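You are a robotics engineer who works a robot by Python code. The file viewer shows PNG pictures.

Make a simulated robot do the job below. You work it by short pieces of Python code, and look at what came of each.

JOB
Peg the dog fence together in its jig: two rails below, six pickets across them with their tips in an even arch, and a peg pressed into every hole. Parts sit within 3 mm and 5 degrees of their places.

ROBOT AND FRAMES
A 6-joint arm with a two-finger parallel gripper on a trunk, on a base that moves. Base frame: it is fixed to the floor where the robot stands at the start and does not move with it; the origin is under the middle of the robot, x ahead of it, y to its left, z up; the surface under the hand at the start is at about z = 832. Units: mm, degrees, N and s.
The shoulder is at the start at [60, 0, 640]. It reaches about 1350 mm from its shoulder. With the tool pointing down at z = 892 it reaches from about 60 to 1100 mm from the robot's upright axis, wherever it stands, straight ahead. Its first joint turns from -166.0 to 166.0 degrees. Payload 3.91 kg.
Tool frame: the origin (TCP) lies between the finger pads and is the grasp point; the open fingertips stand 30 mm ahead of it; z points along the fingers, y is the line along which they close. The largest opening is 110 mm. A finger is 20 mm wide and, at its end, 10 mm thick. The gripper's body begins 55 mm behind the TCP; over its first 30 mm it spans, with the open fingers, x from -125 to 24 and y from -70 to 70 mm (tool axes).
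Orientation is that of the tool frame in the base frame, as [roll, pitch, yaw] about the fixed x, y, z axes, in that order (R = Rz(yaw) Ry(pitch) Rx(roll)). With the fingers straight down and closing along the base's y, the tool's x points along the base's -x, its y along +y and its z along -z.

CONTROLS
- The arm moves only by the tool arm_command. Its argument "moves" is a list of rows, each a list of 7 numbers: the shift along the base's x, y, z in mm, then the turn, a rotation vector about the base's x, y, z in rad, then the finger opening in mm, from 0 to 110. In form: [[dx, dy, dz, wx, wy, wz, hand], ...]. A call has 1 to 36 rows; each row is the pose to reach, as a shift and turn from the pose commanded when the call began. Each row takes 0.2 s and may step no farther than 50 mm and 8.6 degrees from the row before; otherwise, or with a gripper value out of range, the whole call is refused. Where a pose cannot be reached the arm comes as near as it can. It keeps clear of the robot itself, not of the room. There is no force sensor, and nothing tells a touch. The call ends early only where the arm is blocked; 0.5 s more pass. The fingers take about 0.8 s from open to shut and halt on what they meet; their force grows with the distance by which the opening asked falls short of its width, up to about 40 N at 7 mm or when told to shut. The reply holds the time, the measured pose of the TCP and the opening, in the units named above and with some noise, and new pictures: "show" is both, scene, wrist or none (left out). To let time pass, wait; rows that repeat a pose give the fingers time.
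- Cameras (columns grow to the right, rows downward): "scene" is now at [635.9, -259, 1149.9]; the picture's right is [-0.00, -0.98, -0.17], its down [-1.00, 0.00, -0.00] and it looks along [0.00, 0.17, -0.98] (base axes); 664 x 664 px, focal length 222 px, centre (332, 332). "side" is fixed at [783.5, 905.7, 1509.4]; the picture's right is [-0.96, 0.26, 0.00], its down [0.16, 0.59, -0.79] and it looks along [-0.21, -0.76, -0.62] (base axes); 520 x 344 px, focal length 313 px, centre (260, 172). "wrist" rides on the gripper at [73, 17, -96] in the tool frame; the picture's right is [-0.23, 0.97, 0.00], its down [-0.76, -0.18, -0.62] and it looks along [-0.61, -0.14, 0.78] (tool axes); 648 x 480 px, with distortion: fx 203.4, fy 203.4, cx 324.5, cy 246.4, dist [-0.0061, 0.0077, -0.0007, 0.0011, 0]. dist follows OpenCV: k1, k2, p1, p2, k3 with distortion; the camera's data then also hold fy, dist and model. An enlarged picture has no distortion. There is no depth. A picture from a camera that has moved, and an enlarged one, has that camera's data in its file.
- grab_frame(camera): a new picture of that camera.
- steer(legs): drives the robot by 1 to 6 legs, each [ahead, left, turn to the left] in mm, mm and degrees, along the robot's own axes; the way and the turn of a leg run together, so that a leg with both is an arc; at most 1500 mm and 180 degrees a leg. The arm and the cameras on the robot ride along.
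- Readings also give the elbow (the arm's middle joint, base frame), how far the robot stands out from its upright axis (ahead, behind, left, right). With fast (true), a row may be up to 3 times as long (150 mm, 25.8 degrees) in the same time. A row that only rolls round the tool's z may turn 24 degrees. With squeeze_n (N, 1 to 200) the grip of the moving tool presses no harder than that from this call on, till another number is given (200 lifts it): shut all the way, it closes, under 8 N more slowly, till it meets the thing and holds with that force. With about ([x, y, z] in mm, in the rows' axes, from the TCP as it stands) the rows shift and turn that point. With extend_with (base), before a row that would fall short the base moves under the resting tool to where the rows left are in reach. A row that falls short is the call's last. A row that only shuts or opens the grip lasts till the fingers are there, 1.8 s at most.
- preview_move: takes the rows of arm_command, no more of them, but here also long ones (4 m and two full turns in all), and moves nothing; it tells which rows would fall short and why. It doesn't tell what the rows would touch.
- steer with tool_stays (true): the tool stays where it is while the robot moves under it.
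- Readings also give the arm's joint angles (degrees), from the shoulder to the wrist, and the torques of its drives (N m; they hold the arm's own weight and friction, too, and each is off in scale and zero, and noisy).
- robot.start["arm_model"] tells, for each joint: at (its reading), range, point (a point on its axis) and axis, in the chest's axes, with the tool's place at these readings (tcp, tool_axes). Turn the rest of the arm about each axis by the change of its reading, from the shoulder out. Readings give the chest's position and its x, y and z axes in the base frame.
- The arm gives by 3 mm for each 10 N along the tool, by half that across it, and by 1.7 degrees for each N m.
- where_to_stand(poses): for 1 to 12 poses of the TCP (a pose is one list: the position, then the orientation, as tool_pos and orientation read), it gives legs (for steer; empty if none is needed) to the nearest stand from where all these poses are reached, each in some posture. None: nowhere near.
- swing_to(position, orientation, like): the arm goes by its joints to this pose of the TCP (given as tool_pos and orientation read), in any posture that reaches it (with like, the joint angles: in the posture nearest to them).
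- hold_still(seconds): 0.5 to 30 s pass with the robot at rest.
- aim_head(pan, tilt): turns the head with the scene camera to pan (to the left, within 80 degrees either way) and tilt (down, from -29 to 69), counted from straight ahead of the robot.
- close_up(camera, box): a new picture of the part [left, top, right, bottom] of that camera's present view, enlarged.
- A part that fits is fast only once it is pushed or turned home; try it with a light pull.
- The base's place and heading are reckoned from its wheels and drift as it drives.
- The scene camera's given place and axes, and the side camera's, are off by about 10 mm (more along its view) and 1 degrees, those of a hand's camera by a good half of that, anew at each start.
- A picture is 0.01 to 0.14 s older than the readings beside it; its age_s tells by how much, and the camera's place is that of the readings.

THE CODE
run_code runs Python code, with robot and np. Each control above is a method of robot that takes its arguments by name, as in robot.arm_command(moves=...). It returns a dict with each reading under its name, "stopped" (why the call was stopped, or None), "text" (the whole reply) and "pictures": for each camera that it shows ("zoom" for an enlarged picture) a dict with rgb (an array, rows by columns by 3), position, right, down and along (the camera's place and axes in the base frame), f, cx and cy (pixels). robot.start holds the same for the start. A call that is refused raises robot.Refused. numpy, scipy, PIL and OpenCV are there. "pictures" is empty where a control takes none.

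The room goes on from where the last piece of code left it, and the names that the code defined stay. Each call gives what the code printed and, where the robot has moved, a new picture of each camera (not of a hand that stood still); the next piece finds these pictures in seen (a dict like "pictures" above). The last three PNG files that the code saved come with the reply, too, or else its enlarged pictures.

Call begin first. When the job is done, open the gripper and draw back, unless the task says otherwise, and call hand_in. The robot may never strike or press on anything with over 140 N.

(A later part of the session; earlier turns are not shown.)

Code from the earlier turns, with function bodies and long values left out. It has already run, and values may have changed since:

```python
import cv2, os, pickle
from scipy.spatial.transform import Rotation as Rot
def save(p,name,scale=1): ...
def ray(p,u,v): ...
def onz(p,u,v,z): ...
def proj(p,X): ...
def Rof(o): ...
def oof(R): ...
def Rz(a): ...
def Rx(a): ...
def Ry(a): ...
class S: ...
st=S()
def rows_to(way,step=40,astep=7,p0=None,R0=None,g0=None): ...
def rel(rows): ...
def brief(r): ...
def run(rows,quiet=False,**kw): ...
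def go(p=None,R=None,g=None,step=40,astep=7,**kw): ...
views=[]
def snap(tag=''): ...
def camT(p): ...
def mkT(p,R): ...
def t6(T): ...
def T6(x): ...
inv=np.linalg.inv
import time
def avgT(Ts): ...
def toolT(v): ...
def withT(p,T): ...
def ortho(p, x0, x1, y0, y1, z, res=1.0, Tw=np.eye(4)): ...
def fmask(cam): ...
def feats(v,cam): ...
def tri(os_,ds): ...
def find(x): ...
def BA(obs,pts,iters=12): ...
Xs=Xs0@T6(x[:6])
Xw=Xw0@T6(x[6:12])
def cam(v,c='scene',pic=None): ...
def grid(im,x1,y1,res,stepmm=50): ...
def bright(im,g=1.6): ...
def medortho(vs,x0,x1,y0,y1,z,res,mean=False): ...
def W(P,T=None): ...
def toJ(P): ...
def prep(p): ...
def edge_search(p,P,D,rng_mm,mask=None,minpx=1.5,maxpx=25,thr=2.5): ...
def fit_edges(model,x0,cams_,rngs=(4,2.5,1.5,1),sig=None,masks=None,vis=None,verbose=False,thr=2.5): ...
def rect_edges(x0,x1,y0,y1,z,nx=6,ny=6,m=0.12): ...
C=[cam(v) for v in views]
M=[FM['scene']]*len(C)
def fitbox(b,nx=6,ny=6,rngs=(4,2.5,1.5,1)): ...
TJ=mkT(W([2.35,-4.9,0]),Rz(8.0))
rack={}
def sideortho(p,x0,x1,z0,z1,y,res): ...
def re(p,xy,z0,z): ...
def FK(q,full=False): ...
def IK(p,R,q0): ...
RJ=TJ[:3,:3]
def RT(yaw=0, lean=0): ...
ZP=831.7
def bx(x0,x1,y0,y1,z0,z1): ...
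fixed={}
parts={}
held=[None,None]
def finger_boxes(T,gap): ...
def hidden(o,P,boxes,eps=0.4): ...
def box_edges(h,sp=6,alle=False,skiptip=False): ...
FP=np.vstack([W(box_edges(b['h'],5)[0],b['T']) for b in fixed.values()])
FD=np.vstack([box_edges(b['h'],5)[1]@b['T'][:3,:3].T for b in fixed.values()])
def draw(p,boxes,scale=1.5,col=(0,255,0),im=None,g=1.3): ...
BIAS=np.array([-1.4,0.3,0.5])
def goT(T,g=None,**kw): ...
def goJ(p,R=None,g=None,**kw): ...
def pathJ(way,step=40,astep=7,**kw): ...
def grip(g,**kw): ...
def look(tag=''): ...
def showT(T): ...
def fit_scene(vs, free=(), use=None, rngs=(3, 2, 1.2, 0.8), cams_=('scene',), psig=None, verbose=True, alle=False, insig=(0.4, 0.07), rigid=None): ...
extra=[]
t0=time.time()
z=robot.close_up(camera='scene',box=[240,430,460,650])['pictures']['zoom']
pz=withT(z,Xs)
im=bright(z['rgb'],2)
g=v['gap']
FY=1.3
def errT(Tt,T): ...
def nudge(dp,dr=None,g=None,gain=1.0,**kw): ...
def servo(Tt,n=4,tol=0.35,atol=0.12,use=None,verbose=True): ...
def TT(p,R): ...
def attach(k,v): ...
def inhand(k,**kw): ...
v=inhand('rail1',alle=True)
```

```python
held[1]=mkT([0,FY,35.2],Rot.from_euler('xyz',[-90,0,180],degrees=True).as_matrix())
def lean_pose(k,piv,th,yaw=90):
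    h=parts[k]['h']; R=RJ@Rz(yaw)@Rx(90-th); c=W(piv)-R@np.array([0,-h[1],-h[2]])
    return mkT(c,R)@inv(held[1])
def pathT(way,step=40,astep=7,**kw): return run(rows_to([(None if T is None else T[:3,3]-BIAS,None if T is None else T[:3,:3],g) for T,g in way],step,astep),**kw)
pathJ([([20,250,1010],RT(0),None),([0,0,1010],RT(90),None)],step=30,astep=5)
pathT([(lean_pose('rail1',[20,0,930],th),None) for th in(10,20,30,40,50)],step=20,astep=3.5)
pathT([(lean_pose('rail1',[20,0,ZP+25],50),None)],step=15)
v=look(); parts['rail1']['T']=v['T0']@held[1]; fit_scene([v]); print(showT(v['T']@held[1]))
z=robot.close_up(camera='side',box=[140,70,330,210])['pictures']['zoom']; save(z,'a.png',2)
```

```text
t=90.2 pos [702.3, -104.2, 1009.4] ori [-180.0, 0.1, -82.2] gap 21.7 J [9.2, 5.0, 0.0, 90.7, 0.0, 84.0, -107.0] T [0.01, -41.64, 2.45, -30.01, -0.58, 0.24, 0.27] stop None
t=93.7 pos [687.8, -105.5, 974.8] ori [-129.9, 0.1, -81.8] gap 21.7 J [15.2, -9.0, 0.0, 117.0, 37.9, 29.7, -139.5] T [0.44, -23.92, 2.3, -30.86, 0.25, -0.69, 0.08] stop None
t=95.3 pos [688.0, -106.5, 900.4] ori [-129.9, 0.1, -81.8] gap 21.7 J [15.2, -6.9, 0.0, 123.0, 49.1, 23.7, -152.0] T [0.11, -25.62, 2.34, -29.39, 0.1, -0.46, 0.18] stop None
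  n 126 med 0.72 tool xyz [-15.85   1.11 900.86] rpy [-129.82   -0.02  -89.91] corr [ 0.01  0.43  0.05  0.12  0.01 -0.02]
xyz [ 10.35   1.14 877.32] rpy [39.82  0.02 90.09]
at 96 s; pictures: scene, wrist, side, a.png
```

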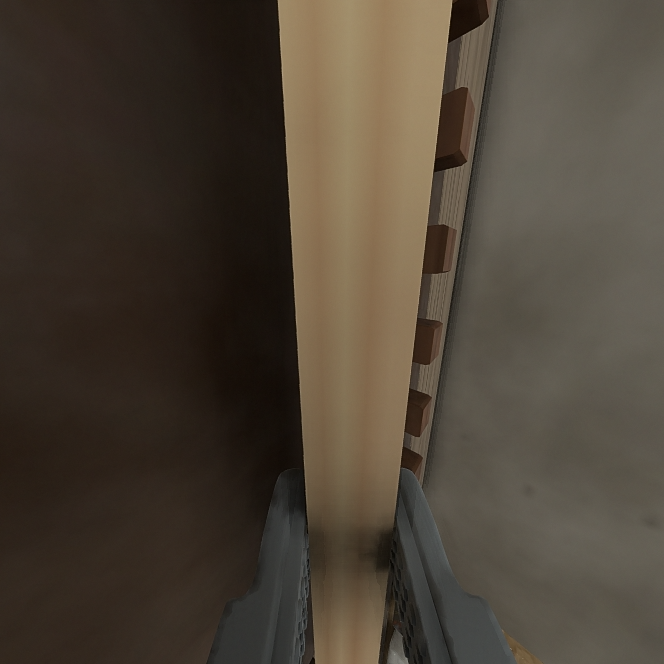

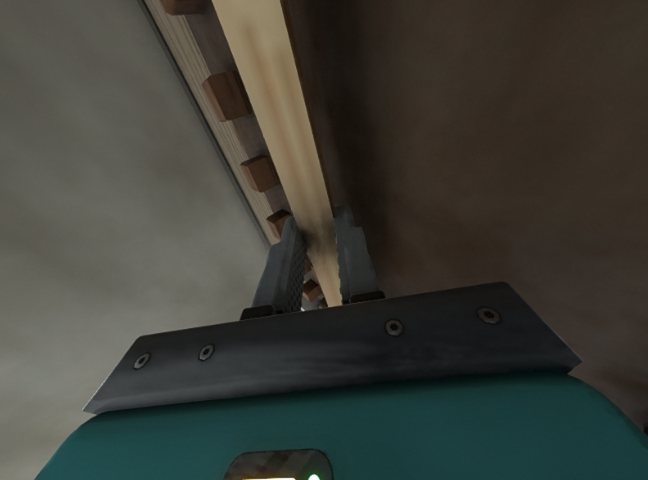

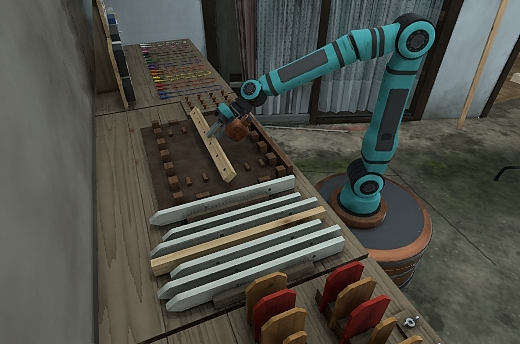

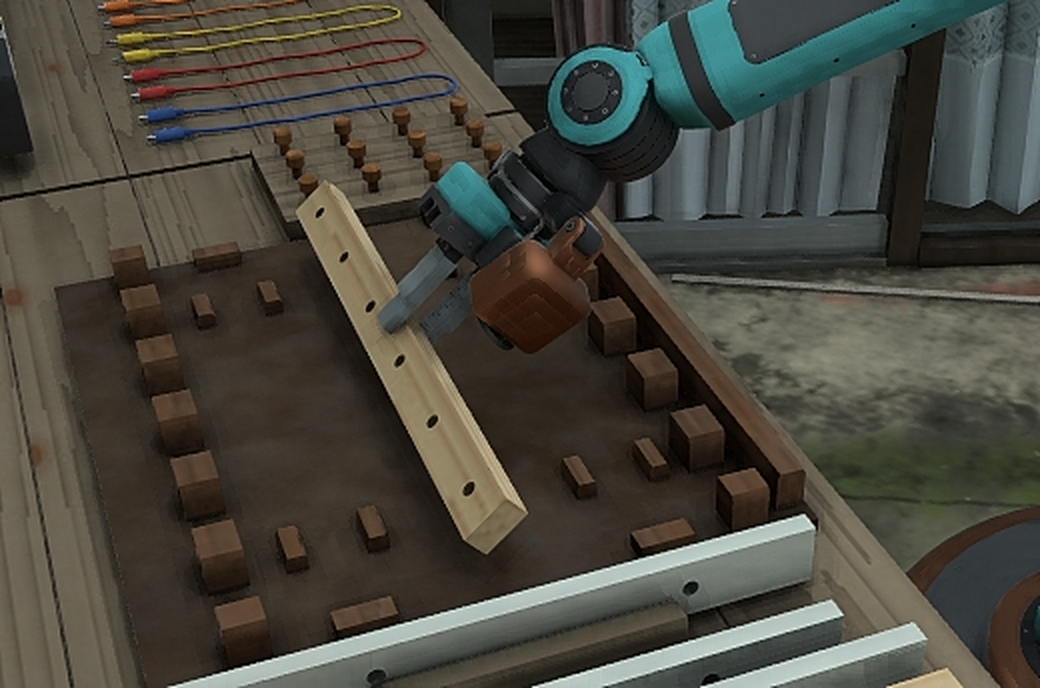

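```python
def pivot_of(k,T):
    h=parts[k]['h']; return toJ(W(np.array([[-h[0],-h[1],-h[2]],[0,-h[1],-h[2]],[h[0],-h[1],-h[2]]]),T@held[1]))
def nudgeJ(d,dr=None,g=None,**kw): return nudge(RJ@np.array(d,float),None if dr is None else RJ@np.array(dr,float),g,**kw)
pv=pivot_of('rail1',v['T']); print(pv)
nudgeJ([0,0,ZP+4-pv[1,2]],step=8)
v=look(); pv=pivot_of('rail1',v['T0']); print(pv)
nudgeJ([0,0,ZP+0.3-pv[1,2]],step=2)
v=look(); pv=pivot_of('rail1',v['T0']); print(pv)
grip(32,squeeze_n=200)
fr=[]
def sidez(box=[150,95,290,195]): return robot.close_up(camera='side',box=box)['pictures']['zoom']['rgb']
fr.append(sidez())
nudgeJ([-10,0,-2],step=2); fr.append(sidez())
nudgeJ([-8,0,0],step=2); fr.append(sidez())
nudgeJ([-14,0,0],step=2); fr.append(sidez())
save(np.vstack([np.hstack(fr[:2]),np.hstack(fr[2:])]),'a.png',1.3)
```

```text
[[  19.052 -243.855  856.166]
 [  18.664    1.145  856.065]
 [  18.277  246.144  855.964]]
t=96.8 pos [687.2, -106.6, 880.5] ori [-129.9, 0.1, -81.8] gap 21.7 J [15.3, -6.0, 0.0, 124.5, 53.4, 22.3, -156.7] T [0.03, -26.18, 2.57, -29.2, 0.19, -0.18, 0.14] stop None
[[  18.716 -244.667  836.022]
 [  18.362    0.332  835.98 ]
 [  18.008  245.332  835.939]]
t=98.1 pos [688.8, -105.9, 875.4] ori [-129.9, 0.0, -81.9] gap 21.7 J [15.2, -5.8, 0.0, 124.7, 54.2, 22.0, -157.6] T [0.25, -26.4, 2.72, -29.47, 0.21, -0.19, 0.11] stop None
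[[  19.866 -244.434  832.191]
 [  19.622    0.566  832.011]
 [  19.377  245.566  831.83 ]]
t=99.3 pos [688.5, -105.5, 875.4] ori [-130.0, 0.1, -81.9] gap 31.6 J [15.2, -5.8, 0.0, 124.7, 54.0, 22.0, -157.4] T [-0.76, -24.66, 2.49, -27.58, 0.14, -0.17, 0.12] stop None
t=101.0 pos [678.2, -107.4, 875.1] ori [-130.0, 0.1, -81.9] gap 31.6 J [15.8, -6.6, 0.0, 125.7, 54.9, 22.3, -158.6] T [0.03, -24.45, 2.38, -27.68, 0.1, -0.06, 0.13] stop None
t=102.1 pos [670.8, -110.0, 874.4] ori [-130.0, 0.1, -81.9] gap 31.6 J [16.1, -7.3, 0.0, 126.4, 55.0, 22.5, -158.9] T [0.07, -22.78, 2.44, -27.82, 0.09, -0.15, 0.08] stop None
t=104.0 pos [655.6, -110.4, 875.5] ori [-130.0, 0.1, -81.9] gap 31.6 J [16.8, -8.5, 0.0, 127.6, 55.5, 23.1, -159.8] T [0.22, -20.64, 2.11, -27.13, 0.14, 0.03, 0.11] stop None
at 104 s; pictures: scene, wrist, side, a.png
```

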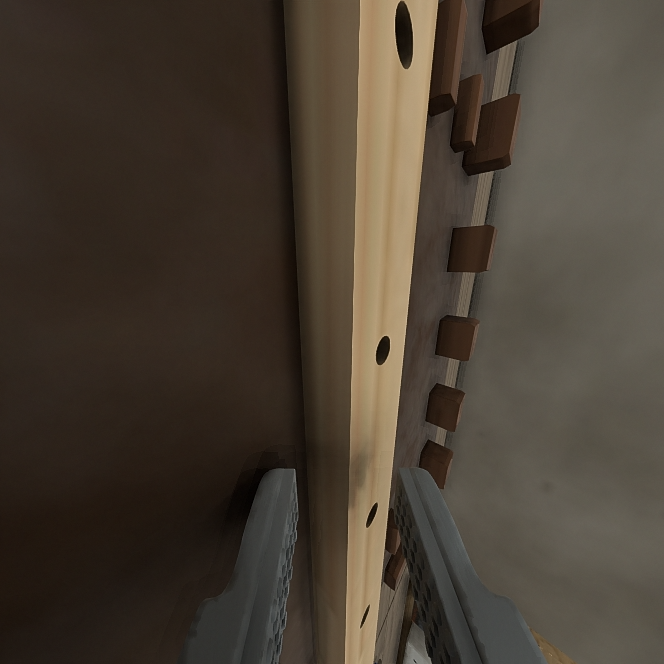

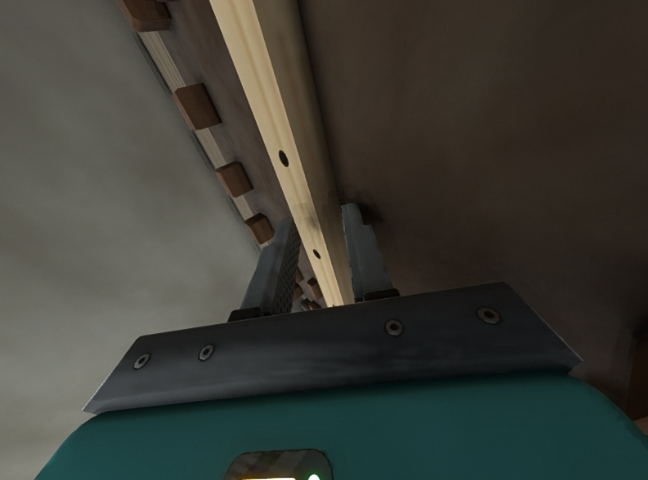

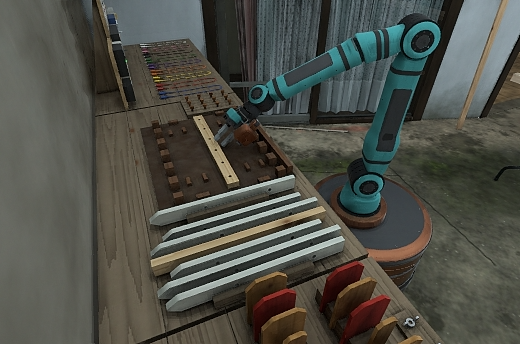

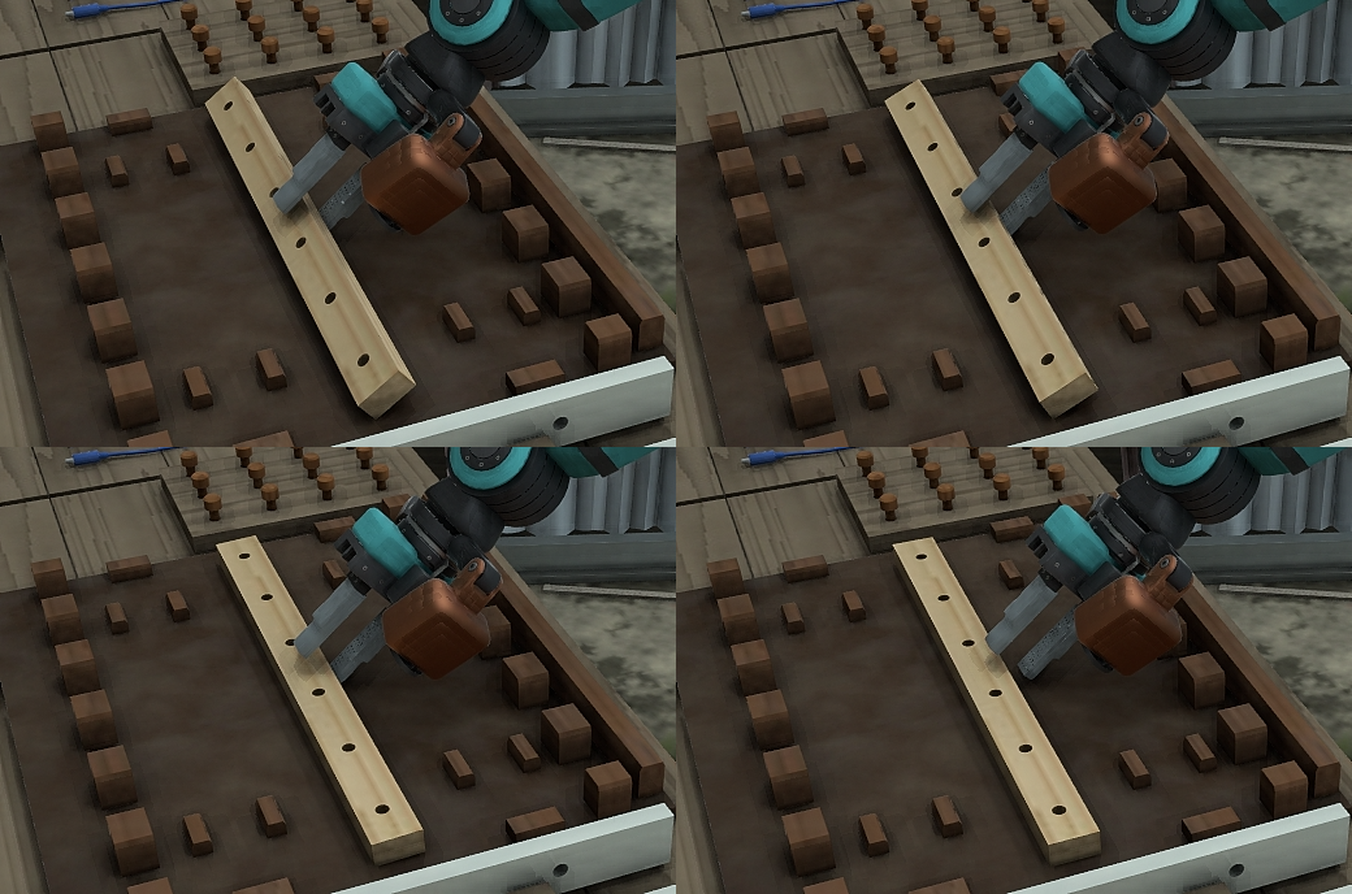

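```python
held[0]=None
parts['rail1']['T']=TJ@mkT([0,0,ZP+11],Rz(90))
nudgeJ([-10,0,60],step=15)
pathJ([([-10,0,990],RT(90,-25),None),([0,0,1080],RT(90),56)],step=20,astep=4)
def zooms(v,n=2):
    s=664//n; v['zooms']=[robot.close_up(camera='scene',box=[i*s,j*s,(i+1)*s,(j+1)*s])['pictures']['zoom'] for i in range(n) for j in range(n)]; return v
v=zooms(look()); o=fit_scene([v],free=['rail1'],psig=[8,8,0.5,0.3,0.1,2],rngs=(5,3,2,1.2,0.8)); parts['rail1']['T']=o['rail1']
save(draw(cam(v),list(parts.values())+list(fixed.values()),2),'a.png')
```

```text
t=105.5 pos [645.8, -111.4, 934.2] ori [-130.0, 0.2, -81.9] gap 31.6 J [17.3, -11.8, 0.0, 123.7, 44.4, 28.1, -147.8] T [0.07, -18.23, 2.54, -28.31, 0.16, -0.18, 0.16] stop None
t=108.9 pos [703.3, -104.9, 1080.4] ori [180.0, 0.4, -81.9] gap 55.7 J [9.4, 5.4, 0.0, 83.0, 0.3, 91.5, -107.5] T [-0.92, -39.76, 2.34, -28.46, -0.34, 0.34, 0.09] stop None
  rail1 xyz [ -0.     1.18 842.93] rpy [-0.02 -0.02 89.95] d [ 1.18  0.    0.23 -0.02 -0.02 -0.05] sd [0.35 0.08 0.33 0.28 0.09 0.02]
  n 1792 med 0.38 tool xyz [  -0.67    0.15 1079.81] rpy [179.99   0.23 -89.88] corr [ 0.11  0.36  0.09  0.04  0.04 -0.02]
at 109 s; pictures: scene, wrist, side, a.png
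```

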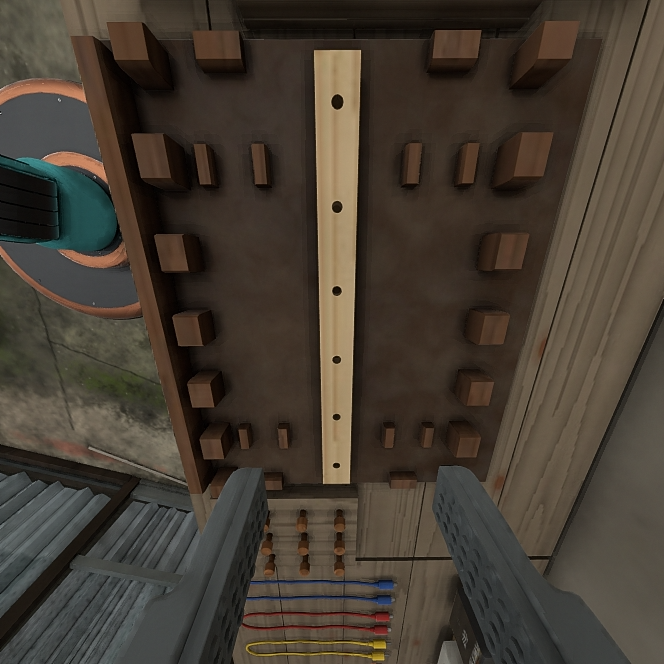

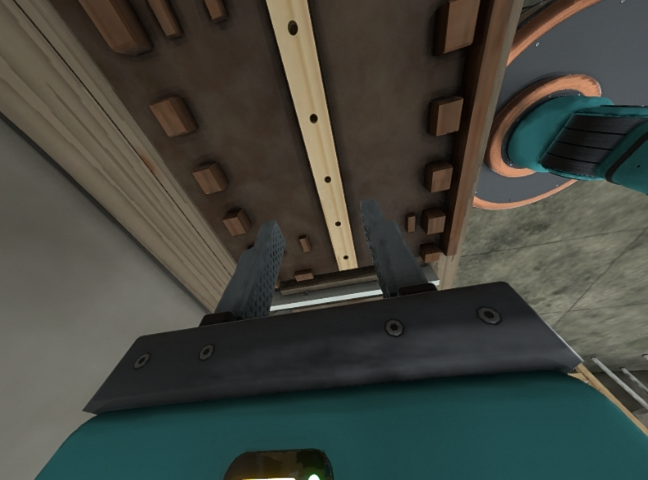

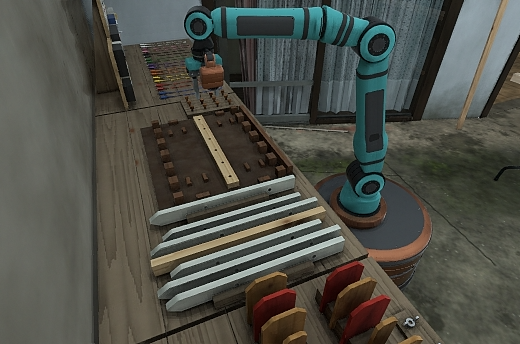

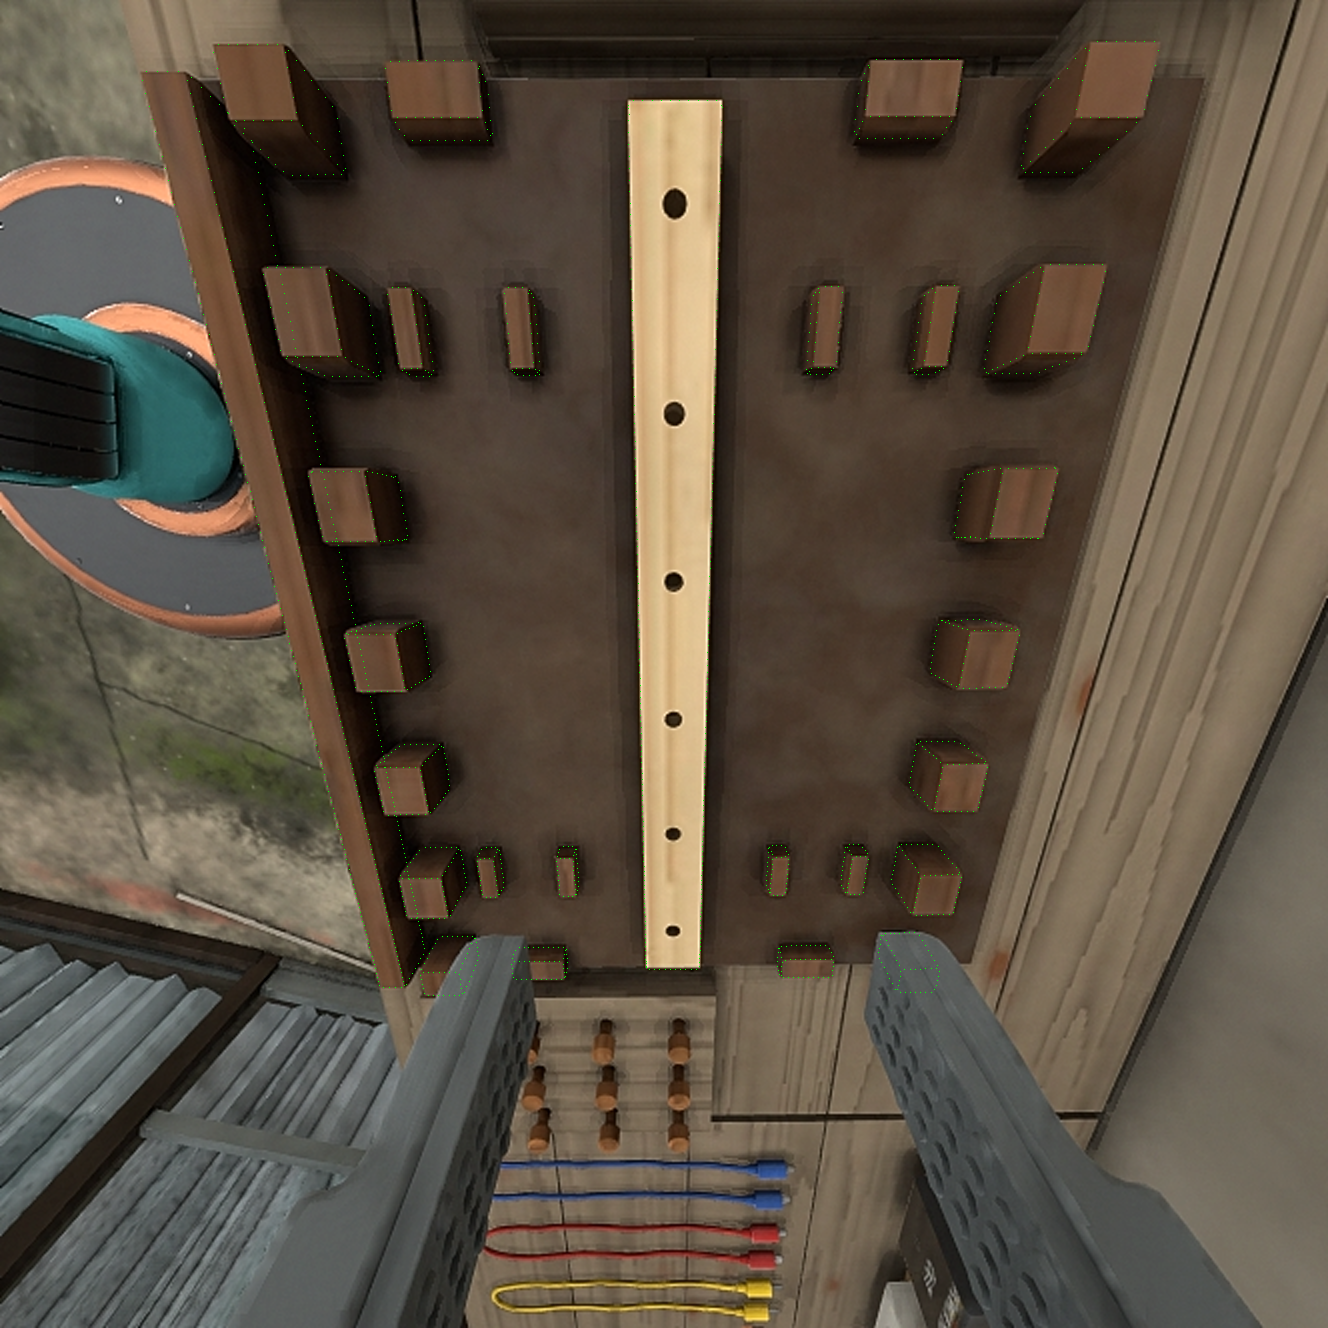

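```python
def vpics(v,wrist=False):
    L=[v['scene']]+v.get('zooms',[])
    for p in L: prep(p)
    out=[cam(v,'scene',p) for p in L]
    if wrist: prep(v['wrist']); out.append(cam(v,'wrist'))
    return out
def fit_circle(pics,c,r,rngs=(2.5,1.5,0.8),fitz=False,thr=2.5):
    a=np.linspace(0,2*np.pi,36,endpoint=False); U=np.stack([np.cos(a),np.sin(a),0*a],1); Dd=np.stack([-np.sin(a),np.cos(a),0*a],1)@RJ.T
    def model(x): return W(np.array([x[0],x[1],x[3]])+x[2]*U),Dd
    return fit_edges(model,[c[0],c[1],r,c[2]],pics,rngs=rngs,sig=[10,10,3,10 if fitz else 0.003],thr=thr)
for y in(-210,-126,-42,42,126,210): print(fit_circle(vpics(v),[0,y+1.2,ZP+22],5.2))
def graspT(k,xoff=0,depth=None,flip=False):
    # tool pose for a grip across the width of a flat board
    b=parts[k]; A=inv(TJ)@b['T']; yaw=np.degrees(np.arctan2(A[1,0],A[0,0])); c=toJ(W([xoff,0,0],b['T']))
    R=RT(yaw+(180 if flip else 0)); z=c[2]-b['h'][2]+30+(3 if depth is None else depth)
    return mkT(W([c[0],c[1],z])-R@np.array([0,FY,0]),R)
def up(T,dz): T=T.copy(); T[2,3]+=dz; return T
G=graspT('rail1')
pathT([(up(G,35),56)],step=30)
v=servo(up(G,35),n=1,tol=0.6)
nudge([0,0,-35],step=10)
v=servo(G,n=3)
grip(0)
v=zooms(look()); o=fit_scene([v],free=['rail1'],psig=[0.5,2,0.3,0.3,0.05,0.5],cams_=('scene','wrist')); parts['rail1']['T']=o['rail1']; attach('rail1',v)
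print(held[1][:3,3],oof(held[1][:3,:3]))
nudge([0,0,30],step=8)
```

```text
(array([  -0.092, -206.877,    5.033,  853.7  ]), 67, np.float64(0.49310112864377437))
(array([   0.004, -123.265,    5.111,  853.7  ]), 67, np.float64(0.4604727942538418))
(array([  0.03 , -39.617,   5.196, 853.7  ]), 67, np.float64(0.32590033676737107))
(array([  0.121,  43.979,   5.219, 853.7  ]), 65, np.float64(0.4203772204177985))
(array([  0.153, 127.798,   5.294, 853.7  ]), 65, np.float64(0.2614952721084042))
(array([  0.234, 211.484,   5.297, 853.7  ]), 65, np.float64(0.38926100421602844))
t=111.2 pos [703.8, -102.9, 899.7] ori [180.0, 0.4, -81.9] gap 55.7 J [9.2, 6.4, 0.0, 100.7, 0.3, 72.8, -107.4] T [-0.19, -42.03, 2.33, -27.26, -0.17, 0.3, 0.06] stop None
   err [ 0.74 -1.06 -0.05] [-0.36 -0.02 -0.14]
   err [-0.25  0.27  0.68] [ 0.22 -0.06 -0.14]
t=114.0 pos [703.5, -103.1, 864.7] ori [179.9, -0.3, -81.9] gap 55.7 J [9.1, 7.2, 0.0, 103.4, -0.2, 69.2, -107.1] T [-0.37, -42.77, 2.19, -27.47, -0.29, 0.21, 0.03] stop None
   err [ 1.01 -0.34 -1.55] [ 0.23 -0.08 -0.17]
   err [-0.7   1.07  0.07] [ 0.14 -0.15  0.36]
   err [-0.21  0.07 -0.21] [ 0.16  0.32 -0.16]
   err [-0.14  0.33  0.13] [-0.27 -0.19  0.23]
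t=118.8 pos [703.9, -104.3, 862.6] ori [179.9, 0.3, -82.3] gap 39.6 J [9.2, 7.4, 0.0, 103.4, 0.4, 69.2, -107.1] T [0.4, -41.48, 2.44, -27.13, -0.26, 0.37, 0.05] stop None
  rail1 xyz [  1.71   1.18 842.43] rpy [ 0.01 -0.   89.91] d [-0.   -1.71 -0.5   0.03  0.01 -0.04] sd [0.5  0.36 0.2  0.3  0.05 0.09]
  n 156 med 0.26 tool xyz [  1.16   0.88 864.28] rpy [179.9    0.32 -90.19] corr [-0.17  0.02 -0.96  0.02 -0.03 -0.01]
[-0.175 -0.584 21.85 ] [179.909  -0.313 179.895]
t=120.5 pos [703.0, -102.1, 893.0] ori [179.8, 0.3, -82.3] gap 39.6 J [9.2, 6.6, 0.0, 101.1, 0.4, 72.3, -107.0] T [-0.52, -43.63, 2.68, -29.3, -0.37, 0.29, 0.18] stop None
at 121 s; pictures: scene, wrist, side, 220_zoom.png, 221_zoom.png, 222_zoom.png
```

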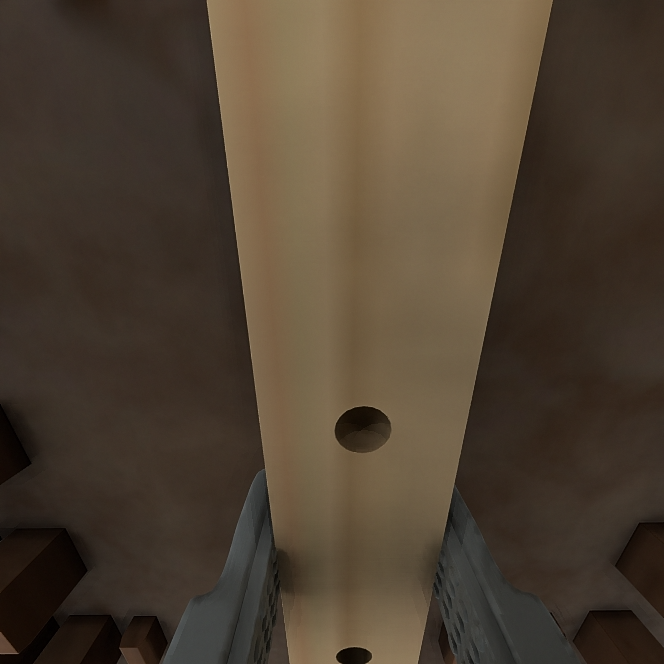

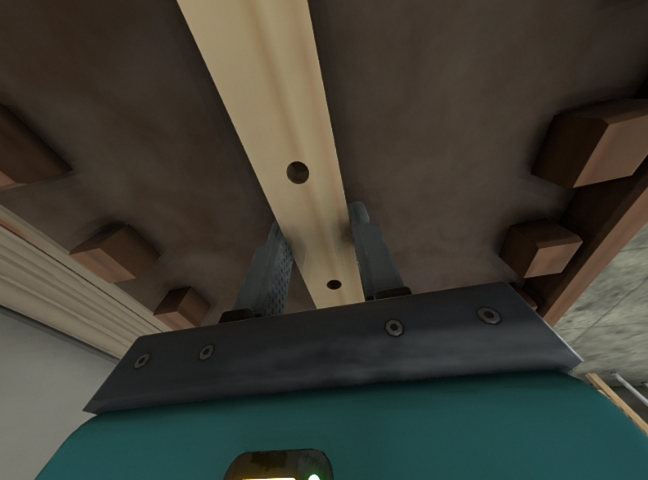

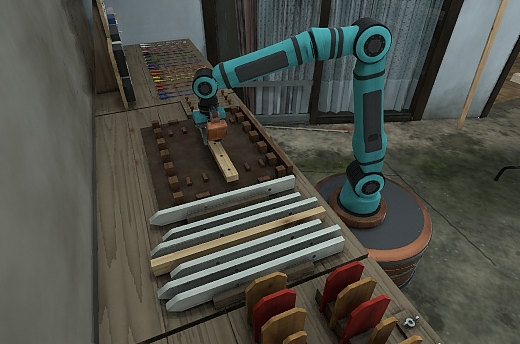

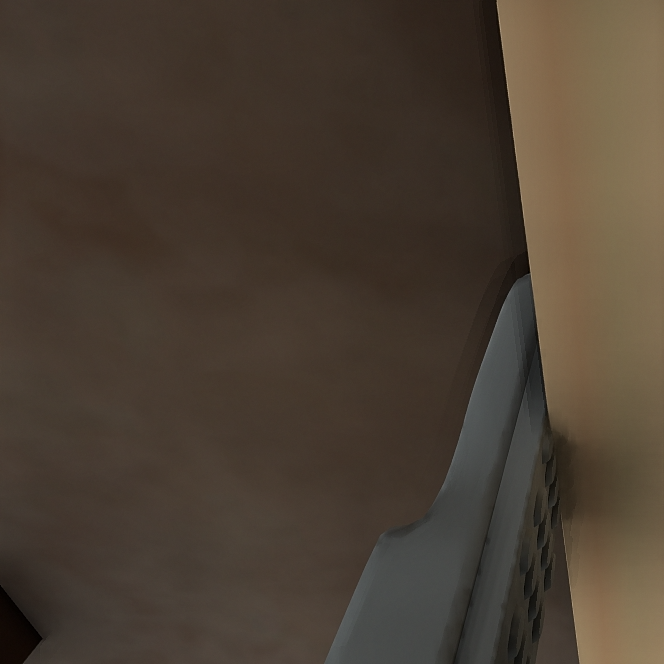

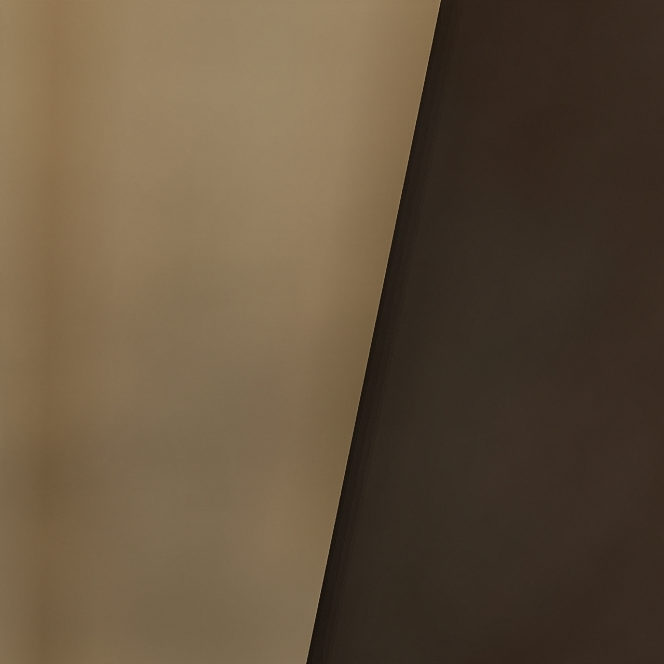

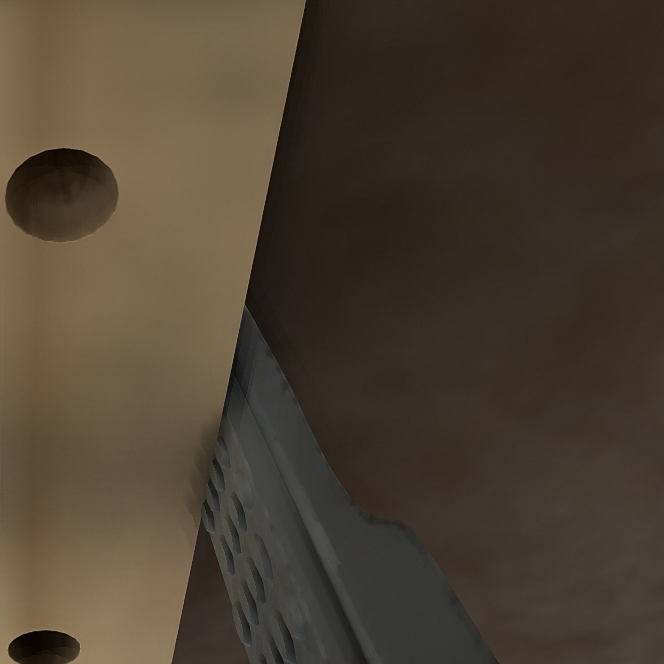

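```python
HOLES={'rail':([-210,-126,-42,42,126,210],5.3)}
def holes_of(k):
    if 'rail' in k: return HOLES['rail']
    L=parts[k]['h'][0]; return [-L+90,-L+300],PR
PR=5.8
def part_edges(k,alle=False):
    b=parts[k]; P,D=box_edges(b['h'],5,alle,'rail' not in k); xs,r=holes_of(k)
    a=np.linspace(0,2*np.pi,20,endpoint=False)
    for x in xs:
        if (k,x) in pegged: continue
        P=np.vstack([P,np.stack([x+r*np.cos(a),r*np.sin(a),0*a+b['h'][2]],1)]); D=np.vstack([D,np.stack([-np.sin(a),np.cos(a),0*a],1)])
    return P,D
pegged=set()
import inspect
def fit_scene(vs,free=(),use=None,rngs=(3,2,1.2,0.8),cams_=('scene',),psig=None,verbose=True,alle=False,insig=(.4,.07),maxdep=420):
    use=[k for k in (parts if use is None else use) if k not in free and k!=held[0]]
    nvw=len(vs); x=np.zeros(6*nvw+6*len(free))
    sig=np.r_[np.tile([insig[0]]*3+[insig[1]]*3,nvw),np.tile([5,5,5,3,3,3] if psig is None else psig,len(free))]
    E={k:part_edges(k,alle and k in free) for k in parts}
    SP=np.vstack([FP]+[W(E[k][0],parts[k]['T']) for k in use]); SD=np.vstack([FD]+[E[k][1]@parts[k]['T'][:3,:3].T for k in use])
    def Tv(x,i): return vs[i]['T0']@T6(x[6*i:6*i+6])
    def Tp(x,j,i):
        k=free[j]; d=T6(x[6*nvw+6*j:6*nvw+6*j+6])
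        return Tv(x,i)@held[1]@d if held[0]==k else parts[k]['T']@d
    def geo(x,i):
        Ts=[Tp(x,j,i) for j in range(len(free))]
        return np.vstack([SP]+[W(E[k][0],T) for k,T in zip(free,Ts)]),np.vstack([SD]+[E[k][1]@T[:3,:3].T for k,T in zip(free,Ts)]),Ts
    for rg in rngs:
        data=[]
        for i,v in enumerate(vs):
            P,D,Ts=geo(x,i); T=Tv(x,i)
            boxes=list(fixed.values())+[(dict(T=T@held[1],h=b['h']+1) if k==held[0] else b) for k,b in parts.items() if k not in free]+[dict(T=Tk,h=parts[k]['h']) for k,Tk in zip(free,Ts)]+finger_boxes(T,v['gap'])+extra
            pics=[(c,v[c]) for c in cams_]+[('scene',z) for z in v.get('zooms',[])]
            hd={}
            for c,pic in pics:
                X=Xs if c=='scene' else Xw; prep(pic); p=withT(pic,T@X)
                if c not in hd: hd[c]=hidden(p['position'],P,boxes,0.15)
                ok,q,n,dep=edge_search(p,P,D,rg); ok&=~hd[c]&(dep<maxdep)
                if ok.sum(): data.append((i,X,pic,ok,q[ok],n[ok],np.sqrt(0.3**2+(0.12*p['f']/dep[ok])**2)*(1 if c=='scene' else 1.5)))
        def f(x):
            G=[geo(x,i)[0] for i in range(nvw)]; Tvs=[Tv(x,i) for i in range(nvw)]
            return np.concatenate([((proj(withT(pic,Tvs[i]@X),G[i][ok])-q)*n).sum(1)/s for i,X,pic,ok,q,n,s in data]+[x/sig*3])
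        r=f(x); Jm=np.stack([(f(x+np.eye(len(x))[k]*1e-3)-r)/1e-3 for k in range(len(x))],1)
        for it in range(5):
            r=f(x); w=1/(1+(r/max(1,rg*1.5*0.7**it))**2); w[-len(x):]=1
            x=x-np.linalg.solve(Jm.T@(w[:,None]*Jm),Jm.T@(w*r))
    r=f(x)[:-len(x)]; sd=np.sqrt(np.diag(inv(Jm.T@(w[:,None]*Jm))))*3
    for i,v in enumerate(vs): v['T']=Tv(x,i)
    out={}
    for j,k in enumerate(free):
        out[k]=Tp(x,j,nvw-1)
        if verbose: print(' ',k,showT(out[k]),'d',x[6*nvw+6*j:6*nvw+6*j+6].round(2),'sd',sd[6*nvw+6*j:6*nvw+6*j+6].round(2))
    if verbose: print('  n',len(r),'med %.2f'%np.median(np.abs(r)),'tool',showT(vs[-1]['T']),'corr',x[6*nvw-6:6*nvw].round(2))
    return out
def inhand(k,**kw):
    v=look(); o=fit_scene([v],free=[k],cams_=('scene','wrist'),**kw); held[1]=inv(v['T'])@o[k]; parts[k]['T']=o[k]
    print('  in hand',held[1][:3,3].round(2),oof(held[1][:3,:3]).round(2),'gap',v['gap']); return v
v=inhand('rail1',psig=[2,1,1,0.3,0.3,0.5])
Tgt=TJ@mkT([105.05,0,ZP+11],Rz(90))
H=up(Tgt,32)@inv(held[1])
pathT([(H,None)],step=20)
# plate outline
def fitplate():
    def model(x):
        P,D=rect_edges(-216,x[0],x[1],x[2],x[3],30,40); keep=P[:,0]>-215; return W(P[keep]),D[keep]@RJ.T
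    return fit_edges(model,[215,-270,270,831],C,masks=M,rngs=(8,5,3,2,1))
print('plate',fitplate())
p0,R0=st.p.copy(),st.R.copy()
for sgn in(1,1,-1,-1,1):
    run(rows_to([(p0+RJ@np.array([0,3*sgn,10]),Rot.from_rotvec(np.radians([0.7*sgn,0.7,0.7*sgn])).as_matrix()@R0,None)],10)+[(p0+RJ@np.array([0,3*sgn,10]),Rot.from_rotvec(np.radians([0.7*sgn,0.7,0.7*sgn])).as_matrix()@R0,0)],quiet=True)
    go(p0,R0,step=3,quiet=True); v=look(); fit_scene([v],cams_=('scene','wrist'),verbose=False); print(sgn,showT(v['T']),'|',showT(v['T0']))
```

```text
rail1 xyz [  1.45   2.66 871.  ] rpy [-0.03  0.01 89.38] d [-0.06  0.45 -0.25 -0.07 -0.06 -0.41] sd [0.23 0.1  0.14 0.29 0.12 0.09]
  n 276 med 1.11 tool xyz [  1.36   2.46 893.1 ] rpy [179.87   0.25 -90.31] corr [-0.43 -0.74 -0.08  0.1   0.07  0.04]
  in hand [-0.11 -0.14 22.1 ] [ 179.84   -0.26 -179.69] gap 39.6
t=122.8 pos [807.6, -90.6, 897.1] ori [179.7, 0.4, -81.8] gap 39.6 J [7.0, 16.0, 0.0, 88.4, 0.4, 75.8, -105.3] T [0.07, -56.84, 2.43, -28.97, -0.23, 0.21, 0.07] stop None
plate (array([ 214.618, -269.894,  270.035,  830.53 ]), 1085, np.float64(1.0651089823291113))
1 xyz [104.    -0.15 896.39] rpy [179.83   0.19 -89.66] | xyz [103.59  -0.22 896.51] rpy [179.79   0.22 -89.63]
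1 xyz [104.15   0.71 896.9 ] rpy [179.58   0.39 -89.48] | xyz [104.28   0.66 897.11] rpy [179.59   0.45 -89.45]
-1 xyz [103.9    0.46 897.1 ] rpy [179.89   0.38 -89.67] | xyz [103.4    0.14 897.35] rpy [179.86   0.41 -89.66]
-1 xyz [104.4    0.89 896.88] rpy [179.58   0.28 -89.77] | xyz [104.44   0.58 897.12] rpy [179.56   0.35 -89.77]
1 xyz [104.54   1.19 896.93] rpy [179.88   0.48 -89.58] | xyz [104.64   0.83 897.26] rpy [179.87   0.55 -89.58]
at 136 s; pictures: scene, wrist, side
```

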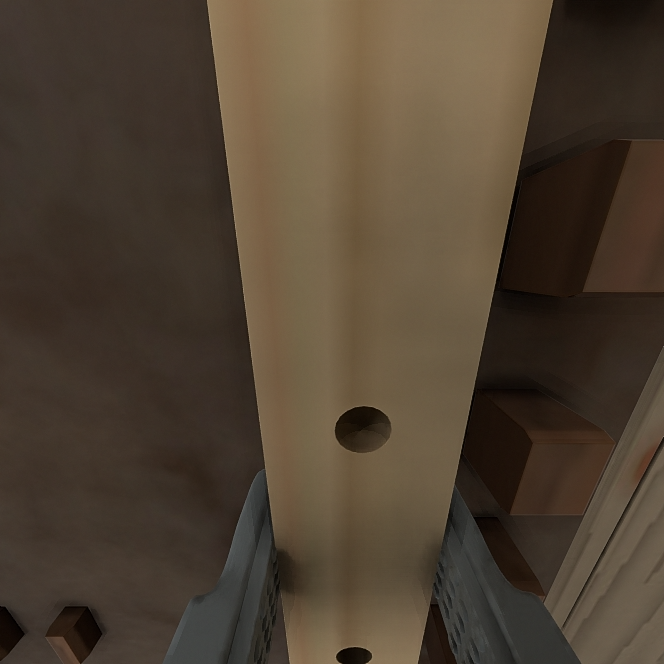

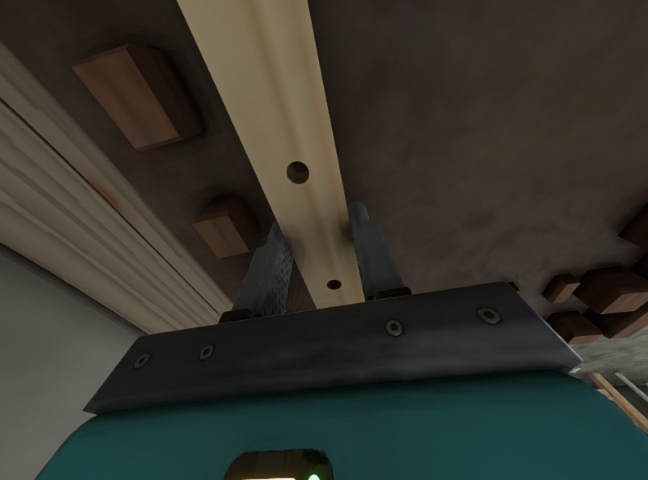

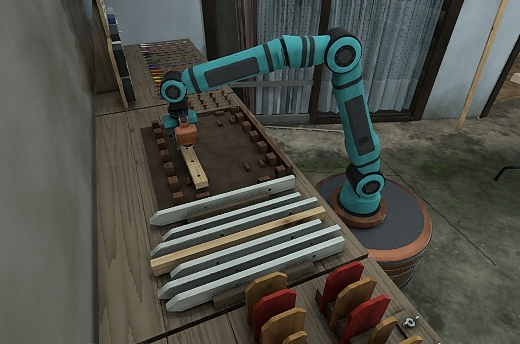

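```python
ZP=830.6
for k,b in fixed.items():
    top=b['T'][2,3]+b['h'][2]; b['h'][2]=(top-ZP)/2; b['T'][2,3]=(top+ZP)/2
for cs in [('scene',),('wrist',)]:
    o=fit_scene([v],free=['rail1'],cams_=cs,psig=[2,2,2,1,1,1]); h=inv(v['T'])@o['rail1']; print(cs,h[:3,3],oof(h[:3,:3]))
# free width and hole radius with the scene camera only
prep(v['scene']);prep(v['wrist'])
def fit_top(pic,X,h0):
    p=withT(pic,X); a=np.linspace(0,2*np.pi,40,endpoint=False)
    def model(x):
        T=h0@T6(x[:6]); P=[];D=[]
        for s in(-1,1):
            for t in np.arange(-150,150,1.5): P.append([t,s*20,11]);D.append([1,0,0])
        P=np.array(P,float);D=np.array(D,float)
        for hx in(-126,-42,42,126):
            P=np.vstack([P,np.stack([hx+x[6]*np.cos(a),x[6]*np.sin(a),0*a+11+x[7]],1)]); D=np.vstack([D,np.stack([-np.sin(a),np.cos(a),0*a],1)])
        return W(P,T),D@T[:3,:3].T
    x,n,m=fit_edges(model,[0,0,0,0,0,0,5.3,0],[p],rngs=(1.5,1,.5,.3),sig=[3,3,3,1,1,1,2,0.01]); h=h0@T6(x[:6]); print(h[:3,3],oof(h[:3,:3]),x[6:],n,m); return h
hs=fit_top(v['scene'],Xs,held[1]); hw=fit_top(v['wrist'],Xw,held[1])
z=robot.close_up(camera='scene',box=[305,372,421,488])['pictures']['zoom']; save(bright(z['rgb'],1.6),'a.png')
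```

```text
rail1 xyz [105.02   1.45 875.14] rpy [ 0.08 -0.19 90.52] d [ 0.61 -0.48  0.28  0.09  0.08  0.4 ] sd [0.23 0.08 0.1  0.59 0.09 0.08]
  n 125 med 0.26 tool xyz [104.46   0.53 896.96] rpy [179.85   0.53 -89.57] corr [ 0.3   0.18  0.29 -0.02  0.02 -0.01]
('scene',) [-0.714 -0.619 21.823] [179.93   -0.339 179.911]
  rail1 xyz [104.45   0.67 875.65] rpy [-0.18 -0.02 90.46] d [-0.91  0.88  0.46 -0.08  0.25  0.35] sd [0.35 0.25 0.5  0.94 0.41 0.19]
  n 154 med 0.34 tool xyz [105.21   1.26 897.3 ] rpy [179.94   0.52 -89.58] corr [-0.43 -0.58 -0.04  0.07  0.03 -0.01]
('wrist',) [ 0.789  0.751 21.644] [179.756  -0.505 179.961]
[-0.577 -0.609 21.82 ] [179.95   -0.351 179.919] [5.471 0.   ] 266 0.13399027840039876
[ 0.882  0.771 21.654] [-179.961   -0.711 -179.978] [5.29 0.  ] 333 0.2884049239570776
at 136 s; pictures: a.png
```

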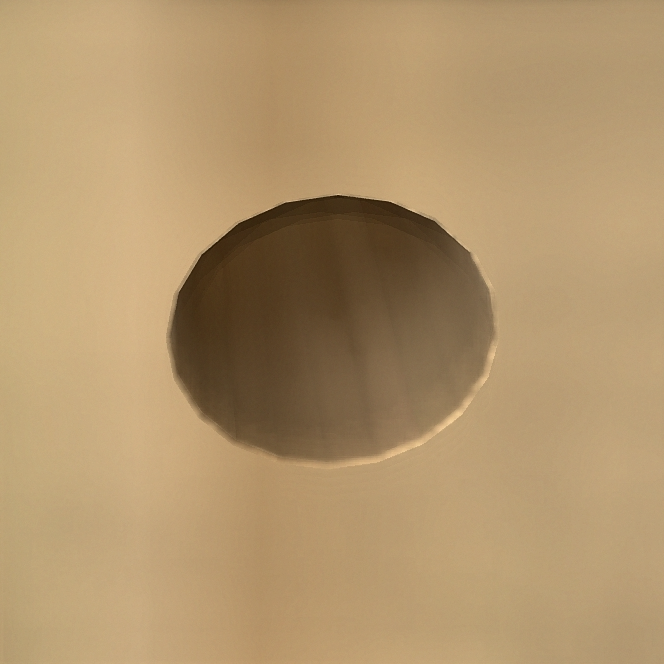

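```python
t0=time.time()
vh=v
rackboxes=[]
for k,b in rack.items():
    wd=40 if 'rail' in k else 45
    rackboxes.append(bx(b[0],b[1],b[2],b[3],b[4]-wd,b[4]))
FPj=toJ(FP); FDj=FD@RJ
istall=FPj[:,2]>850
# outward normal of each edge sample (for an edge-bias term)
FN=[]
for b in fixed.values():
    P,D=box_edges(b['h'],5); N=np.where((np.abs(D[:,0])>0.5)[:,None],np.stack([0*P[:,0],np.sign(P[:,1]),0*P[:,0]],1),np.stack([np.sign(P[:,0]),0*P[:,0],0*P[:,0]],1)); FN.append(N)
FN=np.vstack(FN)
RP,RDd=[],[]
for s in(-1,1):
    for t in np.arange(-150,150,2): RP.append([t,s*20,11]);RDd.append([1,0,0])
a=np.linspace(0,2*np.pi,30,endpoint=False)
RP=np.array(RP,float);RDd=np.array(RDd,float)
for hx in(-42,42):
    RP=np.vstack([RP,np.stack([hx+5.45*np.cos(a),5.45*np.sin(a),0*a+11],1)]); RDd=np.vstack([RDd,np.stack([-np.sin(a),np.cos(a),0*a],1)])
def edgeBA(vs,Xs,Xw,userail=True,intr=True):
    ng=12+6+2+6+5; n=ng+6*len(vs); x=np.zeros(n)
    sig=np.r_[[3,3,3,.5,.5,.5]*2,[3,3,3,.02,.02,.3],[1,.3],[2,2,2,1,1,1],([1,1,1,1,1] if intr else [1e-3]*5),np.tile([.4,.4,.4,.06,.06,.06],len(vs))]
    def pic(x,i,c):
        X=Xs@T6(x[:6]) if c=='scene' else Xw@T6(x[6:12]); T=vs[i]['T0']@T6(x[ng+6*i:ng+6*i+6]); p=withT(vs[i][c],T@X)
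        if c=='scene': p['f']=p['f']+x[26]*0.3
        else: p['f']=p['f']+x[27];p['fy']=p['fy']+x[28];p['cx']+=x[29];p['cy']+=x[30]
        return p,T
    def geo(x,i,T):
        Tj=TJ@T6(np.r_[0,0,850,0,0,0])@T6(x[12:18])@T6(np.r_[0,0,-850,0,0,0])
        P=W(FPj+np.outer(~istall,[0,0,x[18]])+FN*x[19],Tj); D=FD
        if vs[i] is vh and userail:
            Th=T@hs@T6(x[20:26]); P=np.vstack([P,W(RP,Th)]); D=np.vstack([D,RDd@Th[:3,:3].T])
        return P,D
    for rg in(2,1.2,0.8,0.8):
        data=[]
        for i,v in enumerate(vs):
            for c in('scene','wrist'):
                prep(v[c]); p,T=pic(x,i,c); P,D=geo(x,i,T)
                boxes=list(fixed.values())+rackboxes+finger_boxes(T,v['gap'])+([dict(T=T@hs,h=np.array([245,20,10.5]))] if v is vh else [])
                ok,q,nn,dep=edge_search(p,P,D,rg); ok&=(dep<450)&~hidden(p['position'],P,boxes,0.4)
                if ok.sum(): data.append((i,c,ok,q[ok],nn[ok],np.sqrt(0.3**2+(0.1*p['f']/dep[ok])**2)))
        def fd(x,d):
            i,c,ok,q,nn,s=d; p,T=pic(x,i,c); return ((proj(p,geo(x,i,T)[0][ok])-q)*nn).sum(1)/s
        Js=[]
        for d in data:
            r=fd(x,d); idx=list(range(ng))+list(range(ng+6*d[0],ng+6*d[0]+6)); Js.append((idx,np.stack([(fd(x+np.eye(n)[k]*1e-3,d)-r)/1e-3 for k in idx],1)))
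        for it in range(4):
            Hm=np.diag(9/sig**2); g=9*x/sig**2; rs=[]
            for d,(idx,Jm) in zip(data,Js):
                r=fd(x,d); w=1/(1+r**2); Hm[np.ix_(idx,idx)]+=Jm.T@(w[:,None]*Jm); g[idx]+=Jm.T@(w*r); rs.append(np.median(np.abs(r)))
            x=x-np.linalg.solve(Hm,g)
    print(np.round(rs,2)); sd=np.sqrt(np.diag(inv(Hm)))*3
    print('scene',x[:6],sd[:6]);print('wrist',x[6:12],sd[6:12]);print('jig',x[12:20],sd[12:20]);print('rail',x[20:26]);print('intr',x[26:31],sd[26:31]);print(x[ng:].reshape(-1,6).std(0))
    return x
xb=edgeBA(views+[vh],Xs,Xw,userail=False); print(time.time()-t0)
xb=edgeBA(views+[vh],Xs,Xw,userail=True); print(time.time()-t0)
```

```text
[0.35 0.35 0.47 0.49 0.5  1.17 0.37 0.6  0.43 1.18 0.41 1.98 0.36 0.6  0.35 1.04 0.36 1.36 0.37 1.36 0.45 0.76 0.52 0.75 0.31 0.44 0.33 0.58 0.65 0.5  0.43
 1.22 0.91 0.74 0.4  1.38 0.47 0.98 0.38 0.53 0.41 0.65 0.33 3.49 0.51 0.94]
scene [-0.276 -0.075  0.674 -0.015  0.016  0.006] [0.155 0.176 0.356 0.02  0.018 0.023]
wrist [-0.811  0.228  0.166 -0.026  0.003  0.062] [0.231 0.348 0.349 0.031 0.022 0.022]
jig [-0.113  0.026 -0.289  0.007  0.005  0.002  0.03   0.016] [0.153 0.147 0.319 0.013 0.015 0.021 0.04  0.011]
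rail [0. 0. 0. 0. 0. 0.]
intr [-1.061  0.266  0.03  -0.292  0.274] [0.477 0.142 0.144 0.11  0.182]
[0.169 0.159 0.228 0.025 0.035 0.034]
8.896798372268677
[0.34 0.38 0.47 0.49 0.5  1.15 0.36 0.64 0.39 1.16 0.41 1.87 0.37 0.61 0.35 1.1  0.35 1.24 0.37 1.35 0.42 0.8  0.51 0.82 0.31 0.44 0.35 0.63 0.66 0.5  0.42
 1.18 0.9  0.81 0.4  1.31 0.45 0.97 0.39 0.54 0.42 0.64 0.33 3.53 0.2  0.61]
scene [-0.305 -0.079  0.674 -0.012  0.018  0.007] [0.154 0.176 0.35  0.02  0.018 0.023]
wrist [-1.147  0.27   0.451 -0.01   0.011  0.069] [0.193 0.327 0.336 0.031 0.021 0.022]
jig [-0.096  0.037 -0.317  0.006  0.004  0.001  0.033  0.017] [0.153 0.147 0.315 0.013 0.015 0.021 0.04  0.011]
rail [-0.222  0.277 -0.621 -0.445  0.048 -0.004]
intr [-0.991  0.124 -0.153 -0.446  0.23 ] [0.473 0.133 0.14  0.093 0.168]
[0.164 0.16  0.228 0.024 0.034 0.034]
17.554861545562744
at 136 s; pictures: none, as the robot has not moved
```

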